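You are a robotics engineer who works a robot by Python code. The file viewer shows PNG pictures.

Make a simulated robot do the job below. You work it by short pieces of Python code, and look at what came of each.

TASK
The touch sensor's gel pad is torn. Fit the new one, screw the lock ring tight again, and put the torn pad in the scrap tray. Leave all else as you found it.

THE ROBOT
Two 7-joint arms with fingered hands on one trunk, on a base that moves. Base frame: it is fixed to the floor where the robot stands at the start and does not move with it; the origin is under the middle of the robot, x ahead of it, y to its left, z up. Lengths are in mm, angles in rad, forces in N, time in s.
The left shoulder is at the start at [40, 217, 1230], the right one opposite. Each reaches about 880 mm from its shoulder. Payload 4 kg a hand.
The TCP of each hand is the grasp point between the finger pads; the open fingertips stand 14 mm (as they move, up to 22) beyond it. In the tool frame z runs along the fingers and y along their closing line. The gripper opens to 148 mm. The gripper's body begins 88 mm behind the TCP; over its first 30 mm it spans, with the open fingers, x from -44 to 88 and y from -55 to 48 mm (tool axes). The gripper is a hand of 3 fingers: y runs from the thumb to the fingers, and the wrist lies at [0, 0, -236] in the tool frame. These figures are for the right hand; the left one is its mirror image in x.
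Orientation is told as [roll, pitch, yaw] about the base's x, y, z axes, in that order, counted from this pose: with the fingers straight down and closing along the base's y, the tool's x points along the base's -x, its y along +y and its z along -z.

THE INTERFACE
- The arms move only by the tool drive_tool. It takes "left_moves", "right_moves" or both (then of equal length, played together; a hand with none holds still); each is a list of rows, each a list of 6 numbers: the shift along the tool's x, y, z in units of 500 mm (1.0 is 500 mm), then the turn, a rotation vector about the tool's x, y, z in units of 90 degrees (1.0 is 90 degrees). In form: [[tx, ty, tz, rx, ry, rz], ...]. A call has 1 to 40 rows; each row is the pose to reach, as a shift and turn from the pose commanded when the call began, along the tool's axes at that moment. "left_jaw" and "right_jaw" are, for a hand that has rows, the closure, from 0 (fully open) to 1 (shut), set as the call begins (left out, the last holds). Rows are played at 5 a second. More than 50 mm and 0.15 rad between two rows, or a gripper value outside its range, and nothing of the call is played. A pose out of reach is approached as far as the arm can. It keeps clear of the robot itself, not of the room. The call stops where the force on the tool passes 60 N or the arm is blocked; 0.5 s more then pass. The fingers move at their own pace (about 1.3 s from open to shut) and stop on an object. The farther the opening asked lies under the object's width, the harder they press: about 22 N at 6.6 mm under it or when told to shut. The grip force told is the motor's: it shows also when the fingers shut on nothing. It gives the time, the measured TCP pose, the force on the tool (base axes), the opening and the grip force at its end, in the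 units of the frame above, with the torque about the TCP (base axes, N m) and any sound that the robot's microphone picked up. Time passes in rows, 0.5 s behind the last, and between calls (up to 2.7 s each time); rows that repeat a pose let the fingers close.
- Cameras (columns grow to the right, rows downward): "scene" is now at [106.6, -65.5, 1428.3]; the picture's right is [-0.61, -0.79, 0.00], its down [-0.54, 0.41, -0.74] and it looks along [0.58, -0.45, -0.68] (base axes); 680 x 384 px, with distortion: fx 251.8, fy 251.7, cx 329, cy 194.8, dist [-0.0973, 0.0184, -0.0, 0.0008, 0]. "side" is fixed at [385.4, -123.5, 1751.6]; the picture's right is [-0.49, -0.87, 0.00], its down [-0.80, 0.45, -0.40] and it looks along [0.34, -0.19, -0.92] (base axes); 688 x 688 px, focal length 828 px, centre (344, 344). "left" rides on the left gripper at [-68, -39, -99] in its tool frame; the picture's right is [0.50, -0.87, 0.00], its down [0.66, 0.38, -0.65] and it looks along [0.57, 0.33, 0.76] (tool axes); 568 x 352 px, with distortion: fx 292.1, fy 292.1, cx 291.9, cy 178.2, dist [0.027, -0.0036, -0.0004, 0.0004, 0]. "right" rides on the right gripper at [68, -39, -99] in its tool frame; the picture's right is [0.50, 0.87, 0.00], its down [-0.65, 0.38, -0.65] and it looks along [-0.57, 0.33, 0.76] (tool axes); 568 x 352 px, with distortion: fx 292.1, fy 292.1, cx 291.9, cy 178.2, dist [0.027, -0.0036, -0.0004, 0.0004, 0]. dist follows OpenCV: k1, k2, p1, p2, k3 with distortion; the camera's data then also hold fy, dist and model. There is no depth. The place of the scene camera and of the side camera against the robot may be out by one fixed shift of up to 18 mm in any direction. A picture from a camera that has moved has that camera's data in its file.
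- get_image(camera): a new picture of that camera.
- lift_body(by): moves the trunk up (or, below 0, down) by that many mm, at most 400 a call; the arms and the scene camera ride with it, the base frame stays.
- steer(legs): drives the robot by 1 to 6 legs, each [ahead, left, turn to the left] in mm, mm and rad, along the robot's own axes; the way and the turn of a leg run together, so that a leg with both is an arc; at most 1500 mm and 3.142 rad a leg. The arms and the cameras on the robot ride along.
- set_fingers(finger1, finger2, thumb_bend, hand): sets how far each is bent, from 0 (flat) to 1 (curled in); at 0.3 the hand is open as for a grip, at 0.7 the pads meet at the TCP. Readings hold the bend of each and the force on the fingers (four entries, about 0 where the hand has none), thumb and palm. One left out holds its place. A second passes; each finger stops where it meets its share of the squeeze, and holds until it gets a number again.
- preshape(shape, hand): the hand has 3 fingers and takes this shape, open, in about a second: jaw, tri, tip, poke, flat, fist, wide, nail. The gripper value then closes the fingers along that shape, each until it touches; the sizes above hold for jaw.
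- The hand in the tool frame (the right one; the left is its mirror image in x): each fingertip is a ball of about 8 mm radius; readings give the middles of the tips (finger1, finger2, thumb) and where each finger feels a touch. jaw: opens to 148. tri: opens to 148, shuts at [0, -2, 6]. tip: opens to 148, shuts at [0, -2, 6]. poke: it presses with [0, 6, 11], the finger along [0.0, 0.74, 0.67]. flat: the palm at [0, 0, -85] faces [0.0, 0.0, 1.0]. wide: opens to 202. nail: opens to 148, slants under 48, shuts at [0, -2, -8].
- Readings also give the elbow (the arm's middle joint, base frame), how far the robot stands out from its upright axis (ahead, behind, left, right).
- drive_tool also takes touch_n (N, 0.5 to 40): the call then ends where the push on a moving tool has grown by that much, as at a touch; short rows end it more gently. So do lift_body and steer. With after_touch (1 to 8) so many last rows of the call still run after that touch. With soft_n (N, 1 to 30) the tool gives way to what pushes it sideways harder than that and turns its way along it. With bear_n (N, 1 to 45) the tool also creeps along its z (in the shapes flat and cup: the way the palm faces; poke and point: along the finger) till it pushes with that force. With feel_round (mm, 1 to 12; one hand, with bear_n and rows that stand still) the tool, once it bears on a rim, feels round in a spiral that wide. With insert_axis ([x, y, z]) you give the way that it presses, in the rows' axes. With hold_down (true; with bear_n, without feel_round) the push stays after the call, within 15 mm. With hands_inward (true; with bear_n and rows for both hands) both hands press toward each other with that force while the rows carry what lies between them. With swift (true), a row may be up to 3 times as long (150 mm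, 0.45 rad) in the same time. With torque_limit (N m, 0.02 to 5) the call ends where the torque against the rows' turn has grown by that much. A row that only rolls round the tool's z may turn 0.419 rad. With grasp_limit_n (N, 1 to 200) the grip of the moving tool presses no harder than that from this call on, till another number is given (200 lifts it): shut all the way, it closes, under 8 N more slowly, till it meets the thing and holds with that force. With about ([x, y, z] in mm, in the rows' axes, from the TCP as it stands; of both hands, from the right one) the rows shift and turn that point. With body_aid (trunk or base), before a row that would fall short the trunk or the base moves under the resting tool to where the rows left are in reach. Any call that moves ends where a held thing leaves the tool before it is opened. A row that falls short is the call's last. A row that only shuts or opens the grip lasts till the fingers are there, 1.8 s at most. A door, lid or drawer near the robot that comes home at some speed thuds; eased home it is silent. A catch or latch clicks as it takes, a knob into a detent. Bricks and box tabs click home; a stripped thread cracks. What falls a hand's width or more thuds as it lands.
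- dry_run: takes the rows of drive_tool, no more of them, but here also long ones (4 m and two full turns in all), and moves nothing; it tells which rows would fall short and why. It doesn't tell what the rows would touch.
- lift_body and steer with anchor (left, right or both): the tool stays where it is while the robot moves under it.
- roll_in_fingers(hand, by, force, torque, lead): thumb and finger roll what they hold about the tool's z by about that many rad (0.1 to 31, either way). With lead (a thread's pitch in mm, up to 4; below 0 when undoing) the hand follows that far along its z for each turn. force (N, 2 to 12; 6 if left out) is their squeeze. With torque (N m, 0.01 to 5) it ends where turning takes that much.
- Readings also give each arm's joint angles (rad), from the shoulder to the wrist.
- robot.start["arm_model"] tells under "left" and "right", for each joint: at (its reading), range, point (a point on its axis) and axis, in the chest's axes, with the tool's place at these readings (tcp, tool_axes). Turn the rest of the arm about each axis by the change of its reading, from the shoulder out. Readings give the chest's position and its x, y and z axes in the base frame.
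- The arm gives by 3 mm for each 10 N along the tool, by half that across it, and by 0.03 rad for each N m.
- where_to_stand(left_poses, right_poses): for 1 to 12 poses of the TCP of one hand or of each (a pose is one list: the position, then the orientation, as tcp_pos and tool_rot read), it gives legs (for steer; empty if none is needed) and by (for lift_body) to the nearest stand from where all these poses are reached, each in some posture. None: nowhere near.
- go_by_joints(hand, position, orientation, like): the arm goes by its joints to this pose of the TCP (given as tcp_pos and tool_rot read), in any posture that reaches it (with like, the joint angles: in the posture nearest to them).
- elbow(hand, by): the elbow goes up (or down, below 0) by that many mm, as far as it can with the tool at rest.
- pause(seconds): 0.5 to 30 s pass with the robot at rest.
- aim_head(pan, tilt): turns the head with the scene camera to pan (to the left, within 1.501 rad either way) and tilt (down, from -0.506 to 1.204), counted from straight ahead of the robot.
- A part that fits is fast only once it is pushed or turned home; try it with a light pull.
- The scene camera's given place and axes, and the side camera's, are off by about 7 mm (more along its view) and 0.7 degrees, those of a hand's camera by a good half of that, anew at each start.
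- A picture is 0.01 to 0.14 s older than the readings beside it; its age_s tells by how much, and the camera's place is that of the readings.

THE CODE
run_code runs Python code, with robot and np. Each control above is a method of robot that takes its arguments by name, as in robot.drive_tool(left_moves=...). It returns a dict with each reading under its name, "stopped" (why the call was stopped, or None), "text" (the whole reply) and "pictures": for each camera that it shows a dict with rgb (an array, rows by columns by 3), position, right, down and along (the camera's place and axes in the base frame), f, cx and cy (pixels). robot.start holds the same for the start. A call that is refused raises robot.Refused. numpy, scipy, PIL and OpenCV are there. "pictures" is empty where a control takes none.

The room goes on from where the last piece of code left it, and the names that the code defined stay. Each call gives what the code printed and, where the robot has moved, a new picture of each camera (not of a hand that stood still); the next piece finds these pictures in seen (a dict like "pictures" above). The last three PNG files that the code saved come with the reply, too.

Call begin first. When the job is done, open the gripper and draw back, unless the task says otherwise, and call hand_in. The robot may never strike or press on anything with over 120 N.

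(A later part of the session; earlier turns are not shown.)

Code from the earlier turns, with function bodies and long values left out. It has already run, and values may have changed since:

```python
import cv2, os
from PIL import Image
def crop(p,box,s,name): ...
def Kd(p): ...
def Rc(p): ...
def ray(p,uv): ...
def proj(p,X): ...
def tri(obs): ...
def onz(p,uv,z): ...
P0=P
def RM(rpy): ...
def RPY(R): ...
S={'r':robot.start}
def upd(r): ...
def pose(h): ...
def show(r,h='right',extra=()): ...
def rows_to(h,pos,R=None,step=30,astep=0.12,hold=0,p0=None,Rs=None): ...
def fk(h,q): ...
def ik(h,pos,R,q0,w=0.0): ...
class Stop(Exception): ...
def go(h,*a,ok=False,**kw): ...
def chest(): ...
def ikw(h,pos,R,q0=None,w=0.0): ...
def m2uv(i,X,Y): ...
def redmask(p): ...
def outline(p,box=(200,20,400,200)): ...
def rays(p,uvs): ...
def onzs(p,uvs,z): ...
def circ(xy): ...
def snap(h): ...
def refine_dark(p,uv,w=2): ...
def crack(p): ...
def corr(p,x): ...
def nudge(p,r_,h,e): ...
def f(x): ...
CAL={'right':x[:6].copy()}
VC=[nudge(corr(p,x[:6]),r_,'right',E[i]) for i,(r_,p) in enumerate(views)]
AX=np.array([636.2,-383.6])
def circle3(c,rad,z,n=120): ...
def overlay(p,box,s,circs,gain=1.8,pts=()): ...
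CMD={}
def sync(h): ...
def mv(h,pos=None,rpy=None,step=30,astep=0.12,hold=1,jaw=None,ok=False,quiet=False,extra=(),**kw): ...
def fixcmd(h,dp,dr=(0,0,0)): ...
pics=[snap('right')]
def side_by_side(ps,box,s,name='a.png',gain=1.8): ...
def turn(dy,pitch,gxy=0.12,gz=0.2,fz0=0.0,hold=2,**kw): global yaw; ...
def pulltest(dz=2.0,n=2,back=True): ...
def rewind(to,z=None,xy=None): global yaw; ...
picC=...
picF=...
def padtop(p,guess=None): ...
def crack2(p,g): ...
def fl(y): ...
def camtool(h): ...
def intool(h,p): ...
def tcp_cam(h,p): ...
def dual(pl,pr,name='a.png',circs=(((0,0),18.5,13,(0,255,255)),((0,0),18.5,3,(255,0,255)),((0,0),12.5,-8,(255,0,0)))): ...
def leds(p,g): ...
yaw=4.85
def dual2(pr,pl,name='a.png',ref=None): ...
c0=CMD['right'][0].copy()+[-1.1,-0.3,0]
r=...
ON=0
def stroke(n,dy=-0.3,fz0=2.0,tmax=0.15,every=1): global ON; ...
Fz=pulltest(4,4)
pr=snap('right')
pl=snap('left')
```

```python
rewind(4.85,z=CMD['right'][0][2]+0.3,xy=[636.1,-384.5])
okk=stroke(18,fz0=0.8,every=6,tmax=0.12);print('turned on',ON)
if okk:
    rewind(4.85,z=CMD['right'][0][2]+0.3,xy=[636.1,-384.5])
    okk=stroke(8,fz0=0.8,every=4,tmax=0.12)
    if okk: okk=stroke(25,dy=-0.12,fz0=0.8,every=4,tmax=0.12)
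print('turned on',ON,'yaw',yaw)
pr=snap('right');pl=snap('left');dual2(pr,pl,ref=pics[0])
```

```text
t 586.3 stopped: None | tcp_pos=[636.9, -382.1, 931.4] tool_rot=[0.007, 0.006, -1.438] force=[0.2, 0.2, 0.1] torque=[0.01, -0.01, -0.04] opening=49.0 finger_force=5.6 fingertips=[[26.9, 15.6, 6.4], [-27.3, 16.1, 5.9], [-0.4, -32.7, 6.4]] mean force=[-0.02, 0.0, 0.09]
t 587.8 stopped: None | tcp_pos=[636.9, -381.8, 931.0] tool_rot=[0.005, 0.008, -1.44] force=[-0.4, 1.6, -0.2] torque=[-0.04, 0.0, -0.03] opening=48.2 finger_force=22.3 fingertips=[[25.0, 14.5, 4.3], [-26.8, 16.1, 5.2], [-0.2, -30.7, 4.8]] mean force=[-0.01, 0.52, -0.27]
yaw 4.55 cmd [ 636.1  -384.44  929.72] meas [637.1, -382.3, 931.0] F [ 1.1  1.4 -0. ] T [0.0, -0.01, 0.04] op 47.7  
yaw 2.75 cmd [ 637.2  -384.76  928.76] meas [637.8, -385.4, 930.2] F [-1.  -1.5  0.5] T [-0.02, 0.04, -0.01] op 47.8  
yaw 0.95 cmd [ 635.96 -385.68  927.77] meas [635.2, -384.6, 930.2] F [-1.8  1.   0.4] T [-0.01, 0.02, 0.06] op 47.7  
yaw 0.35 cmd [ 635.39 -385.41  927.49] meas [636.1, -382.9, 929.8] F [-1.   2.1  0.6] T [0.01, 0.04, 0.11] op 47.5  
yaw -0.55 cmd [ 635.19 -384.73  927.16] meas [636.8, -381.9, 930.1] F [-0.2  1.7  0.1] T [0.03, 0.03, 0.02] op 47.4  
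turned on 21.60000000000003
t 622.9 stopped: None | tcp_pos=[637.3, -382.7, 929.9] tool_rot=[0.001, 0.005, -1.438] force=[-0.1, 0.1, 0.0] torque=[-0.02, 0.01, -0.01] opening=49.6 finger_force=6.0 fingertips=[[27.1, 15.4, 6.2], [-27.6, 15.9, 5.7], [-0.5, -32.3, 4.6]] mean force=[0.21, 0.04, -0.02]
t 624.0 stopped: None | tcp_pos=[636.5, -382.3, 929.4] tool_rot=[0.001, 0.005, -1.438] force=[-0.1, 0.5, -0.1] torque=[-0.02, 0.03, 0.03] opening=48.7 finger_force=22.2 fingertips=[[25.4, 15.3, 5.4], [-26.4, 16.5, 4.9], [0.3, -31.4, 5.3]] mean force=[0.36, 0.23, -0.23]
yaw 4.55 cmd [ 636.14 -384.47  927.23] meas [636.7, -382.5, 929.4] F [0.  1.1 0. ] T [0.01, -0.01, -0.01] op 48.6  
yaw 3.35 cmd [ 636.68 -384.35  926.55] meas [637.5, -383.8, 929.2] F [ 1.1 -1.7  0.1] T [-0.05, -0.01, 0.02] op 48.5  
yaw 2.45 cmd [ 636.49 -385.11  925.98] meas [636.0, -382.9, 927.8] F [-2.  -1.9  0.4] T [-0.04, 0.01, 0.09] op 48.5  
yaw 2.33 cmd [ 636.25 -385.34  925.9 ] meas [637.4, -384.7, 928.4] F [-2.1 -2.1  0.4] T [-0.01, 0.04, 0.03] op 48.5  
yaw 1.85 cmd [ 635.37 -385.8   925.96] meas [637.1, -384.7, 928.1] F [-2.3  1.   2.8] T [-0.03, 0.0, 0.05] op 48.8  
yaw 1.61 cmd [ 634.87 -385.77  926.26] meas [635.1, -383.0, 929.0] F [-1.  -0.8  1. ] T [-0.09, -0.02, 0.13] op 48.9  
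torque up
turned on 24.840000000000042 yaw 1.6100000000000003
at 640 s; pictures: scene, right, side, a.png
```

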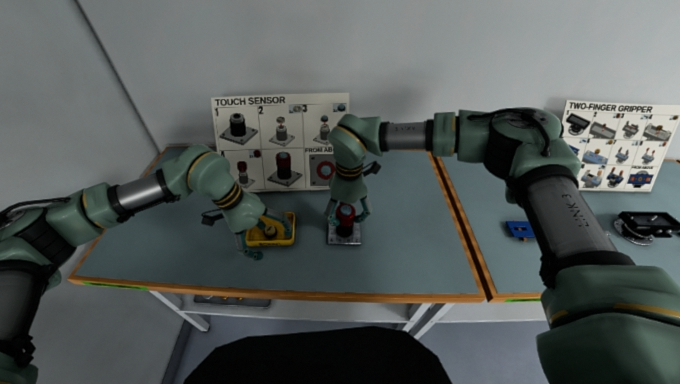

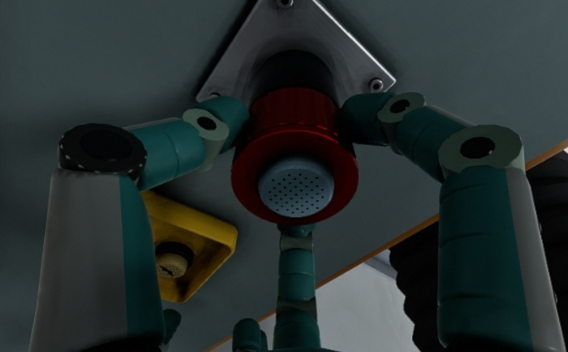

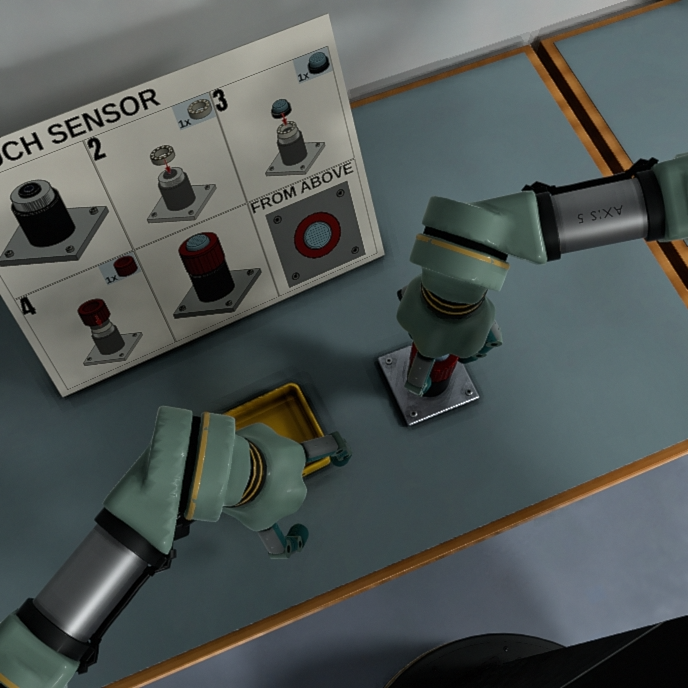

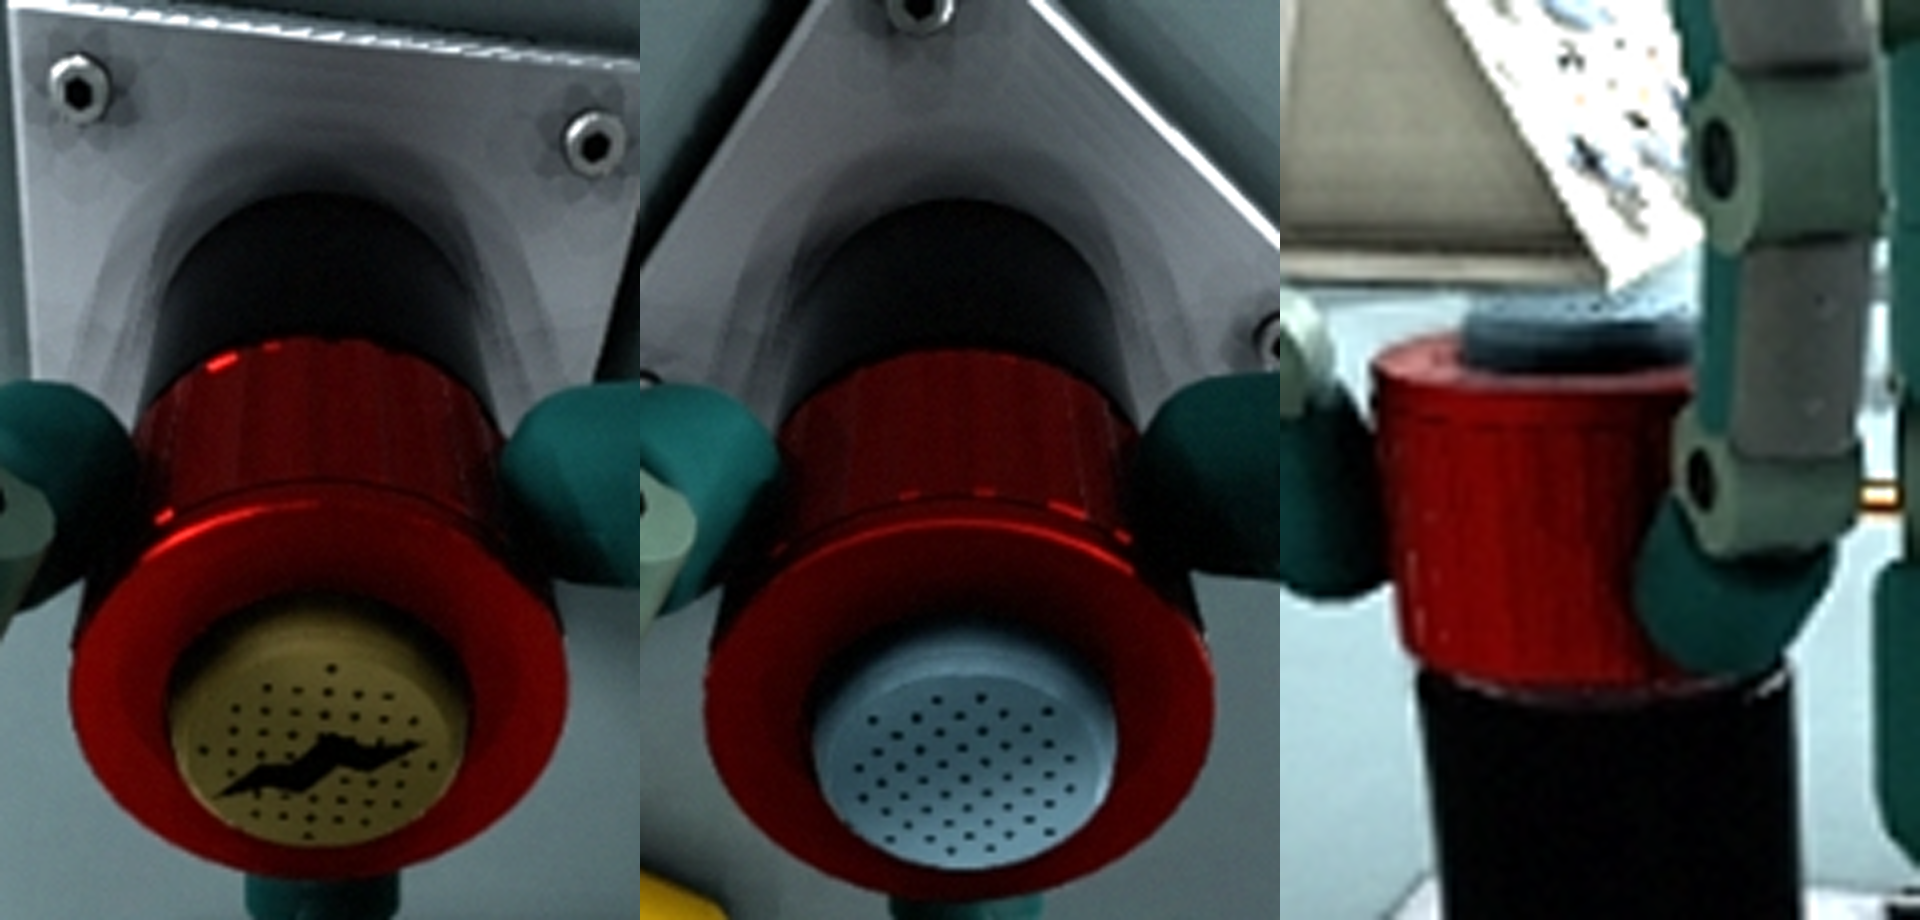

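```python
def tq(n=3):
    T=[S['r']['right_torque'][2]]
    for i in range(n-1): T.append(upd(robot.pause(seconds=0.5))['right_torque'][2])
    return float(np.mean(T))
TC=[]
for k in range(16):
    r=turn(-0.04,1.5,hold=2,fz0=0.8,gz=0.1,gxy=0.1);ON+=0.04
    T=tq();TC.append((ON,T));print('   ON %.2f Tz %.3f'%(ON,T),r['right_fingertips'],r['right_tool_rot'][2])
    if T>0.42: break
```

```text
yaw 1.57 cmd [ 634.77 -385.86  926.27] meas [635.1, -383.0, 929.0] F [-1.3  0.8  0.7] T [-0.04, -0.02, 0.19] op 48.8  
   ON 24.88 Tz 0.173 [[25.8, 13.8, 4.7], [-26.3, 15.6, 4.4], [0.3, -31.4, 5.3]] 1.573
yaw 1.53 cmd [ 634.7  -385.77  926.25] meas [635.1, -383.0, 928.8] F [-0.3  1.2  2.7] T [-0.06, 0.06, 0.18] op 48.7  
   ON 24.92 Tz 0.180 [[25.8, 13.8, 4.7], [-26.3, 15.6, 4.4], [0.3, -31.4, 5.3]] 1.529
yaw 1.49 cmd [ 634.69 -385.67  926.48] meas [635.1, -383.1, 929.0] F [-0.4  1.3  1.3] T [-0.01, 0.09, 0.21] op 48.7  
   ON 24.96 Tz 0.217 [[25.8, 13.8, 4.7], [-26.4, 15.2, 5.1], [0.3, -31.4, 5.3]] 1.495
yaw 1.45 cmd [ 634.65 -385.54  926.54] meas [634.8, -383.2, 928.9] F [1.8 0.6 1. ] T [0.0, 0.02, 0.24] op 48.8  
   ON 25.00 Tz 0.250 [[26.2, 13.6, 5.6], [-26.4, 15.2, 5.1], [0.3, -31.4, 5.3]] 1.454
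yaw 1.41 cmd [ 634.87 -385.48  926.51] meas [634.7, -382.7, 928.9] F [ 2.5 -0.7  1. ] T [-0.08, 0.01, 0.26] op 48.9  
   ON 25.04 Tz 0.270 [[26.2, 13.6, 5.6], [-25.8, 15.0, 5.8], [0.3, -31.4, 5.3]] 1.414
yaw 1.37 cmd [ 635.14 -385.48  926.51] meas [634.8, -382.8, 928.9] F [1.1 0.4 0.6] T [-0.08, 0.0, 0.29] op 48.9  
   ON 25.08 Tz 0.287 [[26.2, 13.6, 5.6], [-26.8, 15.2, 4.5], [0.3, -31.4, 5.3]] 1.377
yaw 1.33 cmd [ 635.24 -385.44  926.51] meas [635.0, -382.8, 928.9] F [0.7 1.4 1. ] T [-0.04, 0.0, 0.31] op 49.2  
   ON 25.12 Tz 0.340 [[26.2, 13.6, 5.6], [-26.8, 15.2, 4.5], [0.3, -31.4, 5.3]] 1.335
yaw 1.29 cmd [ 635.32 -385.29  926.53] meas [635.2, -382.9, 928.8] F [0.3 1.6 0.3] T [-0.03, 0.02, 0.34] op 48.9  
   ON 25.16 Tz 0.360 [[26.2, 13.6, 5.6], [-26.8, 15.2, 4.5], [0.3, -31.4, 5.3]] 1.297
yaw 1.25 cmd [ 635.36 -385.19  926.52] meas [635.2, -382.9, 928.8] F [-0.1  1.1  1. ] T [-0.05, 0.08, 0.34] op 48.9  
   ON 25.20 Tz 0.350 [[26.2, 13.6, 5.6], [-26.8, 15.2, 4.5], [0.3, -31.4, 5.3]] 1.259
yaw 1.21 cmd [ 635.33 -385.05  926.46] meas [635.4, -382.8, 928.7] F [0.2 1.5 1.2] T [-0.02, 0.06, 0.28] op 49.2  
   ON 25.24 Tz 0.317 [[25.4, 15.7, 5.0], [-26.8, 15.2, 4.5], [-0.5, -29.8, 4.9]] 1.217
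yaw 1.17 cmd [ 635.36 -384.92  926.43] meas [635.6, -382.5, 928.7] F [0.4 0.3 0.8] T [-0.01, 0.08, 0.36] op 49.2  
   ON 25.28 Tz 0.380 [[26.9, 13.5, 4.3], [-26.7, 16.0, 5.0], [-0.5, -29.8, 4.9]] 1.186
yaw 1.13 cmd [ 635.4  -384.97  926.45] meas [635.8, -383.5, 928.5] F [0.7 1.1 1.4] T [-0.05, 0.09, 0.59] op 49.2  
   ON 25.32 Tz 0.580 [[26.9, 13.5, 4.3], [-26.7, 16.0, 5.0], [-0.5, -29.8, 4.9]] 1.145
at 661 s; pictures: scene, right, side
```

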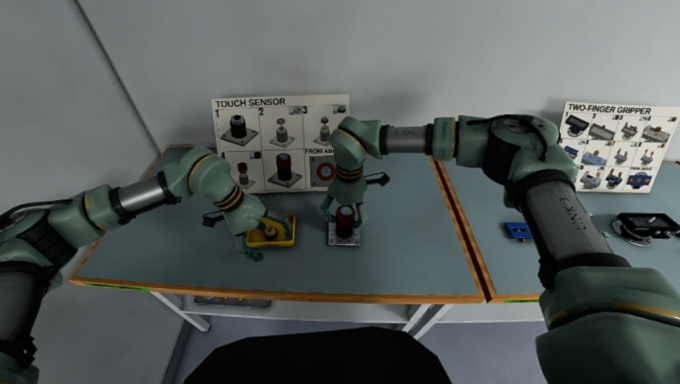

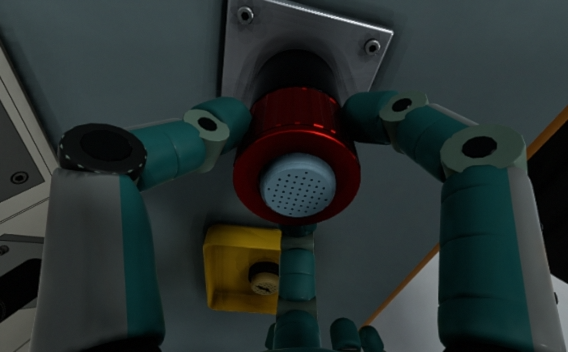

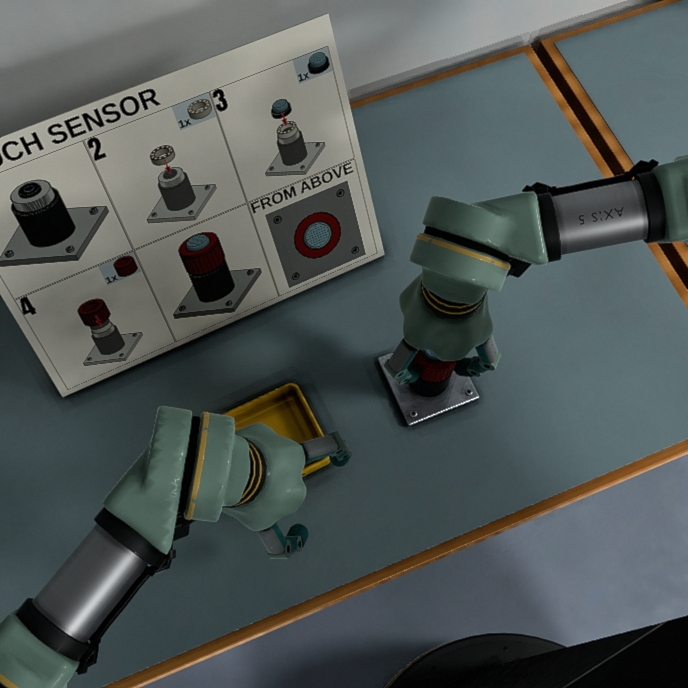

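```python
r=mv('right',hold=6,jaw=0.45,extra=('mean force','finger forces'))
assert r['right_opening']>70
r=mv('right',CMD['right'][0]+[0,0,56],step=8,hold=2)
pf1=snap('right');plf=snap('left')
r=mv('right',[590,-430,978],[0,0,0.0],step=15,hold=2,jaw=0.0)
pf2=snap('right')
r=mv('right',[590,-420,978],[0.25,-0.35,0.0],step=15,hold=2)
pf3=snap('right')
circs=[(AX,25.3,942,(0,255,0)),(AX,25.3,909,(255,255,0)),(AX,12.5,948.7,(255,0,255))]
q=corr(pf3,CAL['right'])
u=proj(corr(plf,CAL['left']),[*AX,915])[0].astype(int)
Image.fromarray(np.hstack([overlay(VC[10],(230,0,370,190),5,circs),overlay(q,(230,0,370,190),5,circs),overlay(plf,(u[0]-45,u[1]-70,u[0]+45,u[1]+49),8,[],gain=1.5)[::-1,::-1][:950]])).save('a.png')
```

```text
t 663.1 stopped: None | tcp_pos=[635.8, -383.9, 928.1] tool_rot=[-0.002, -0.009, 1.126] force=[-0.7, 0.1, -0.2] torque=[-0.04, -0.01, 0.0] opening=80.6 finger_force=0.1 mean force=[0.27, 0.35, 0.37] finger forces=[0.1, 0.0, 0.0, 0.1, 0.1, 0.0]
t 665.0 stopped: None | tcp_pos=[635.9, -383.8, 984.3] tool_rot=[-0.002, -0.011, 1.126] force=[0.2, 0.7, 0.2] torque=[0.04, 0.0, -0.01] opening=80.6 finger_force=0.1
t 667.9 stopped: None | tcp_pos=[591.9, -427.0, 979.8] tool_rot=[0.007, -0.007, 0.001] force=[-0.3, -0.3, 0.1] torque=[-0.05, 0.03, 0.01] opening=146.6 finger_force=0.0
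t 669.2 stopped: None | tcp_pos=[590.9, -419.4, 978.3] tool_rot=[0.259, -0.351, -0.007] force=[0.6, 0.0, -0.7] torque=[0.01, -0.01, 0.0] opening=146.6 finger_force=0.1
at 669 s; pictures: scene, right, side
```

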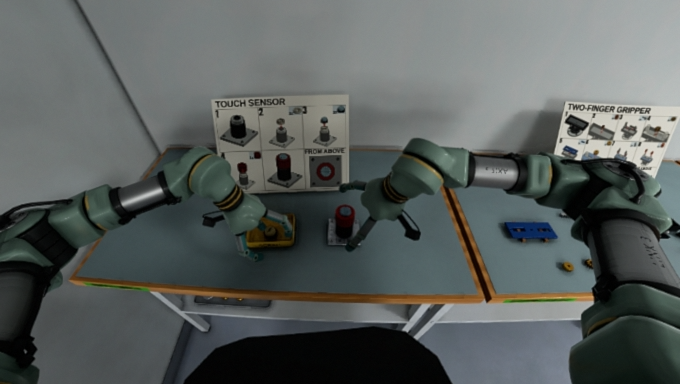

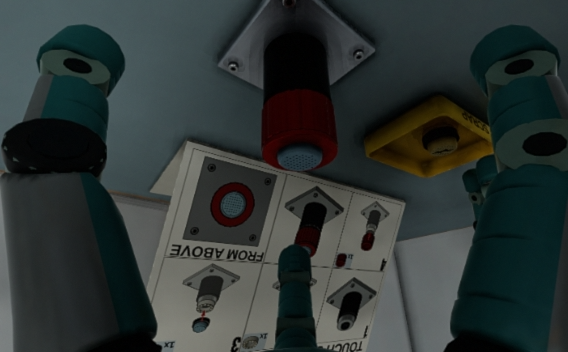

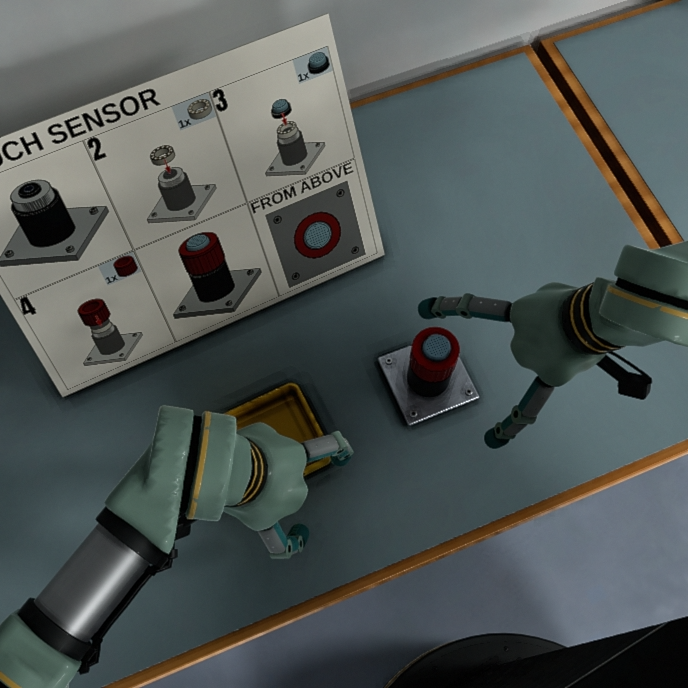

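```python
r=mv('right',[560,-480,1060],[0,0,0],step=20,hold=0)
r=mv('right',[470,-600,1100],[0,0,0],step=25,hold=1)
r=mv('left',[570,-165,1020],[0,0,2.09],step=15,hold=0)
r=mv('left',[440,0,1100],[0,0,0.6],step=25,hold=2,jaw=0.0,extra=('elbow',))
sf=robot.get_image(camera='side')['pictures']['side']
print(os.path.exists('a.png'),Image.open('a.png').size)
Image.open('a.png').save('cmp1.png')
Image.fromarray(np.vstack([overlay(P0['side'],(170,305,500,525),3,[],gain=1.4),overlay(sf,(170,305,500,525),3,[],gain=1.4)])).save('cmp2.png')
```

```text
t 670.9 stopped: None | tcp_pos=[559.6, -478.9, 1061.2] tool_rot=[0.009, -0.001, -0.003] force=[0.1, 1.1, 0.3] torque=[0.01, -0.02, 0.01] opening=146.6 finger_force=0.0
t 672.9 stopped: None | tcp_pos=[470.4, -600.8, 1098.8] tool_rot=[0.009, -0.001, -0.003] force=[0.2, 0.5, 0.3] torque=[-0.02, 0.0, 0.01] opening=146.6 finger_force=0.1
t 674.9 stopped: None | tcp_pos=[569.1, -165.5, 1018.4] tool_rot=[0.001, 0.003, 2.092] force=[0.0, -1.0, 0.1] torque=[-0.03, 0.01, 0.0] opening=80.6 finger_force=0.1
t 678.2 stopped: None | tcp_pos=[438.3, -1.1, 1099.0] tool_rot=[-0.002, -0.004, 0.598] force=[0.0, -0.8, 0.5] torque=[0.04, 0.0, 0.02] opening=146.9 finger_force=0.0 elbow=[309.3, 251.7, 1311.5]
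True (2120, 950)
at 678 s; pictures: scene, right, left, side, cmp2.png
```

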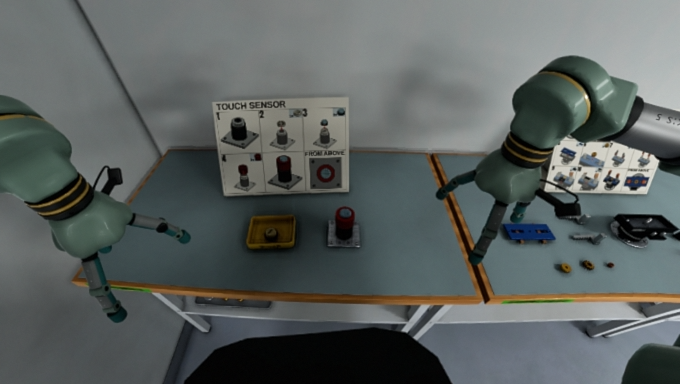

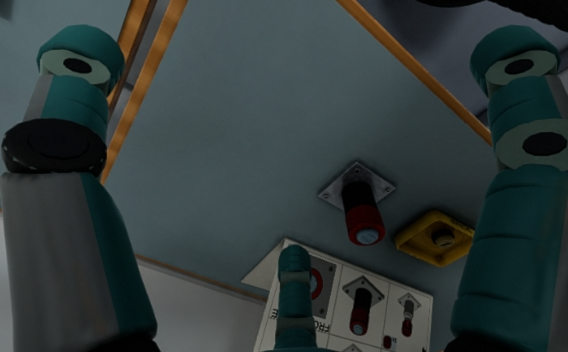

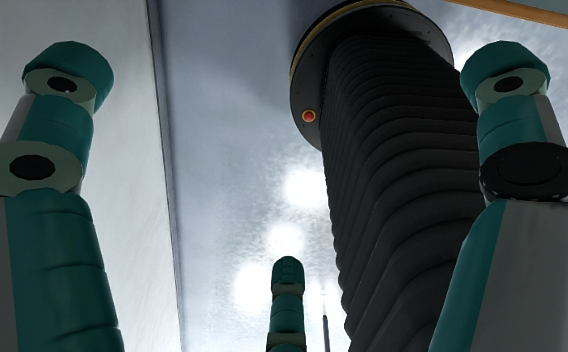

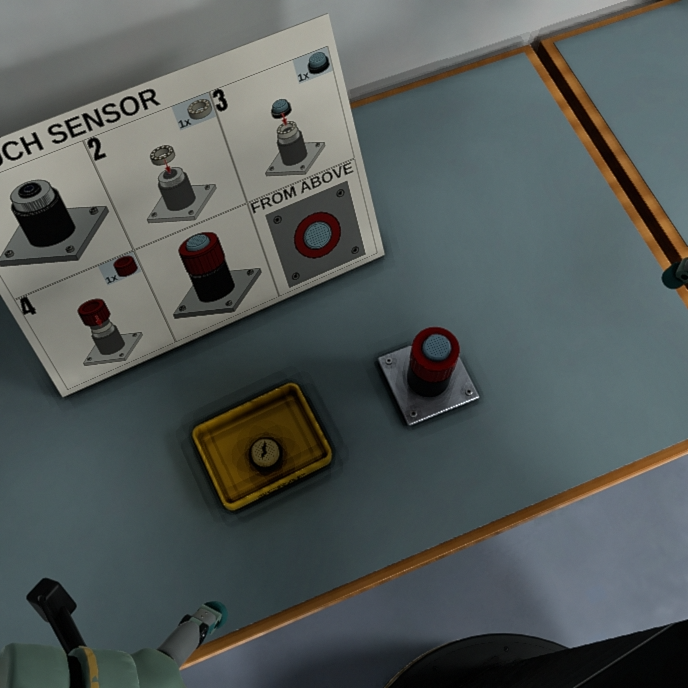

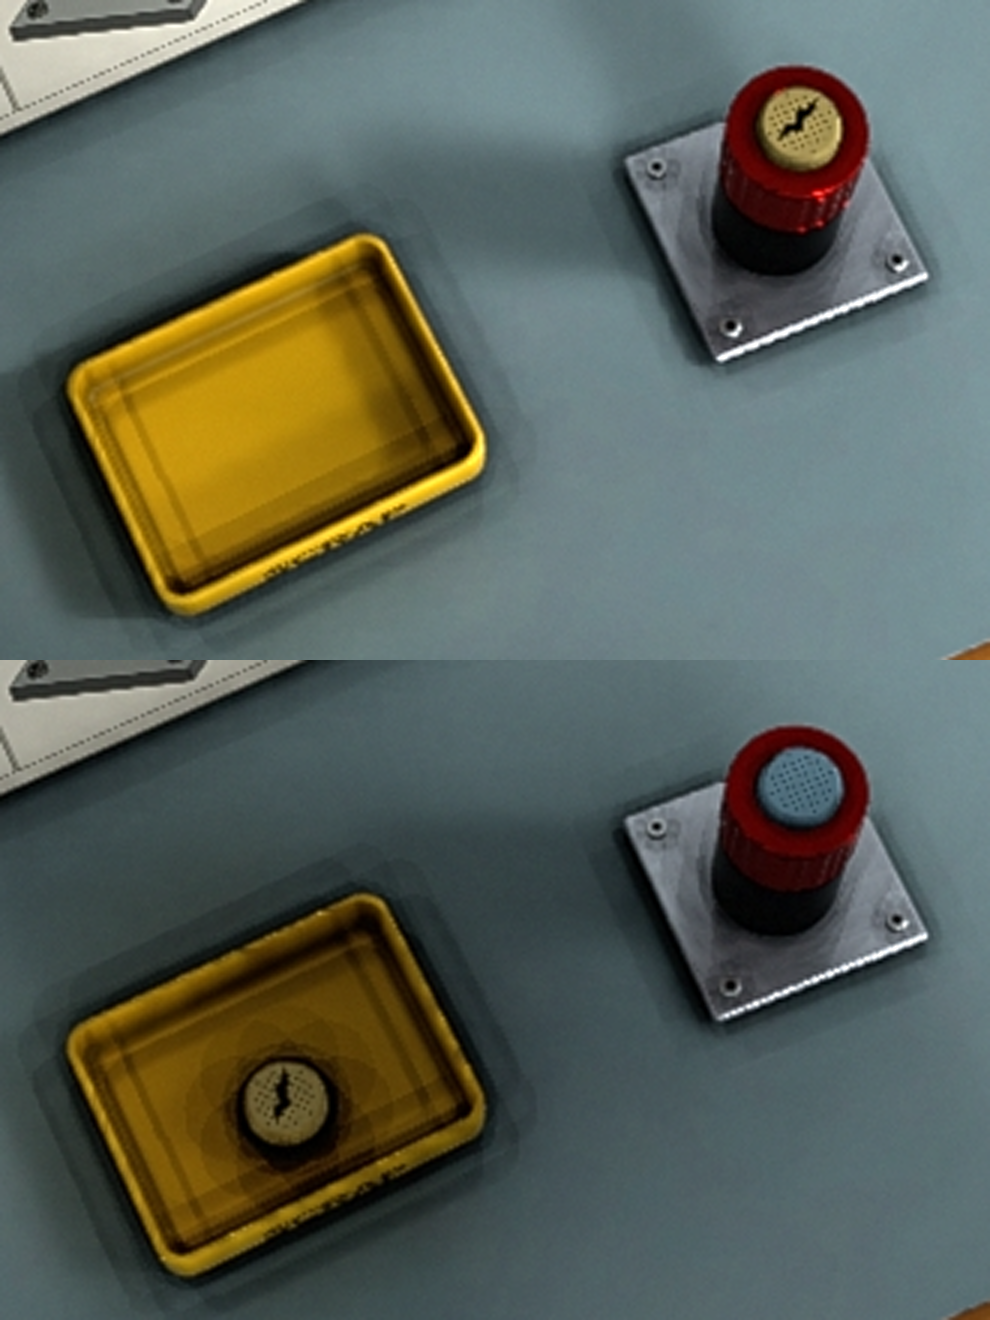

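```python
im=Image.open('cmp1.png');im.resize((1590,712),Image.LANCZOS).save('cmp3.png')
```

```text
at 678 s; pictures: cmp3.png
```

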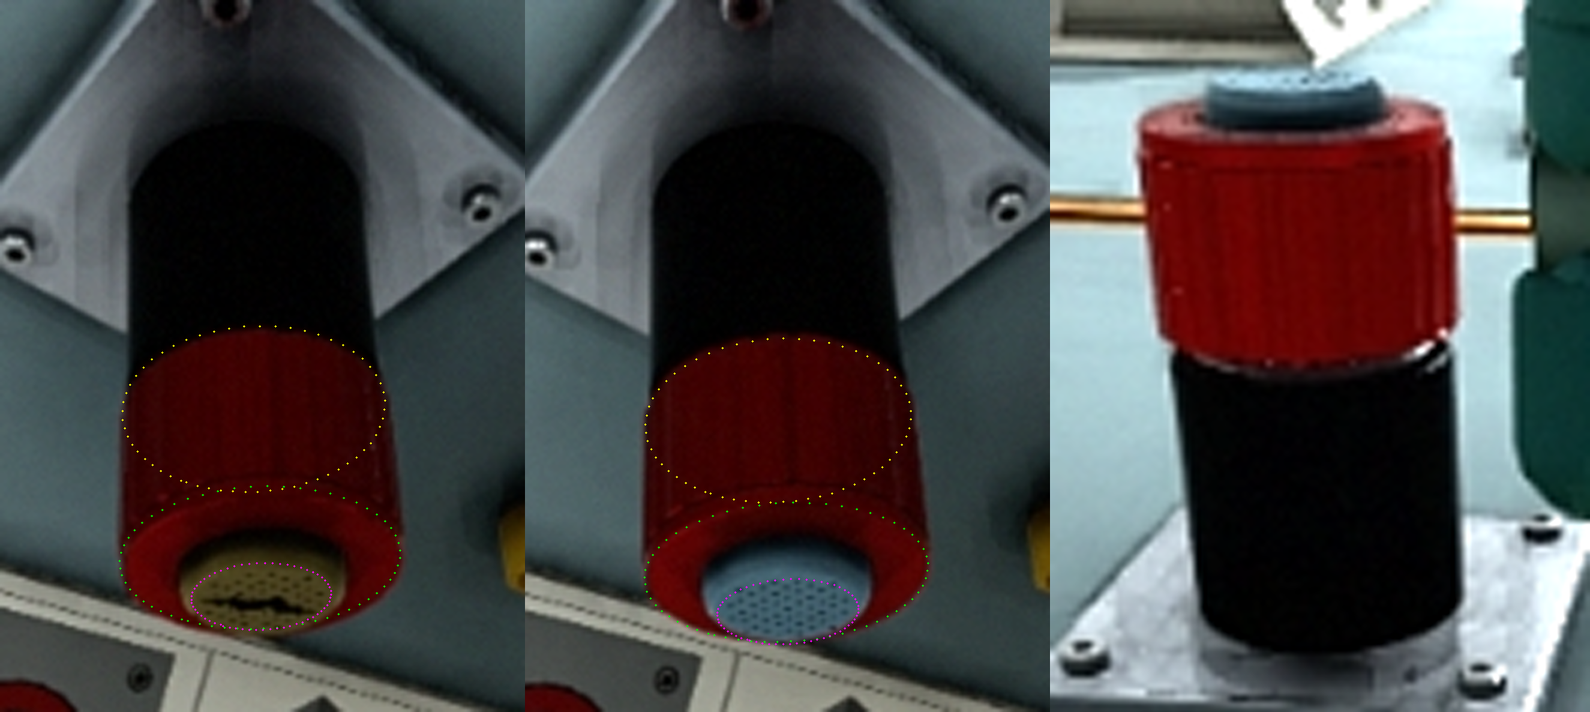

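Request:
hand_in()

```text
Handed in.
```

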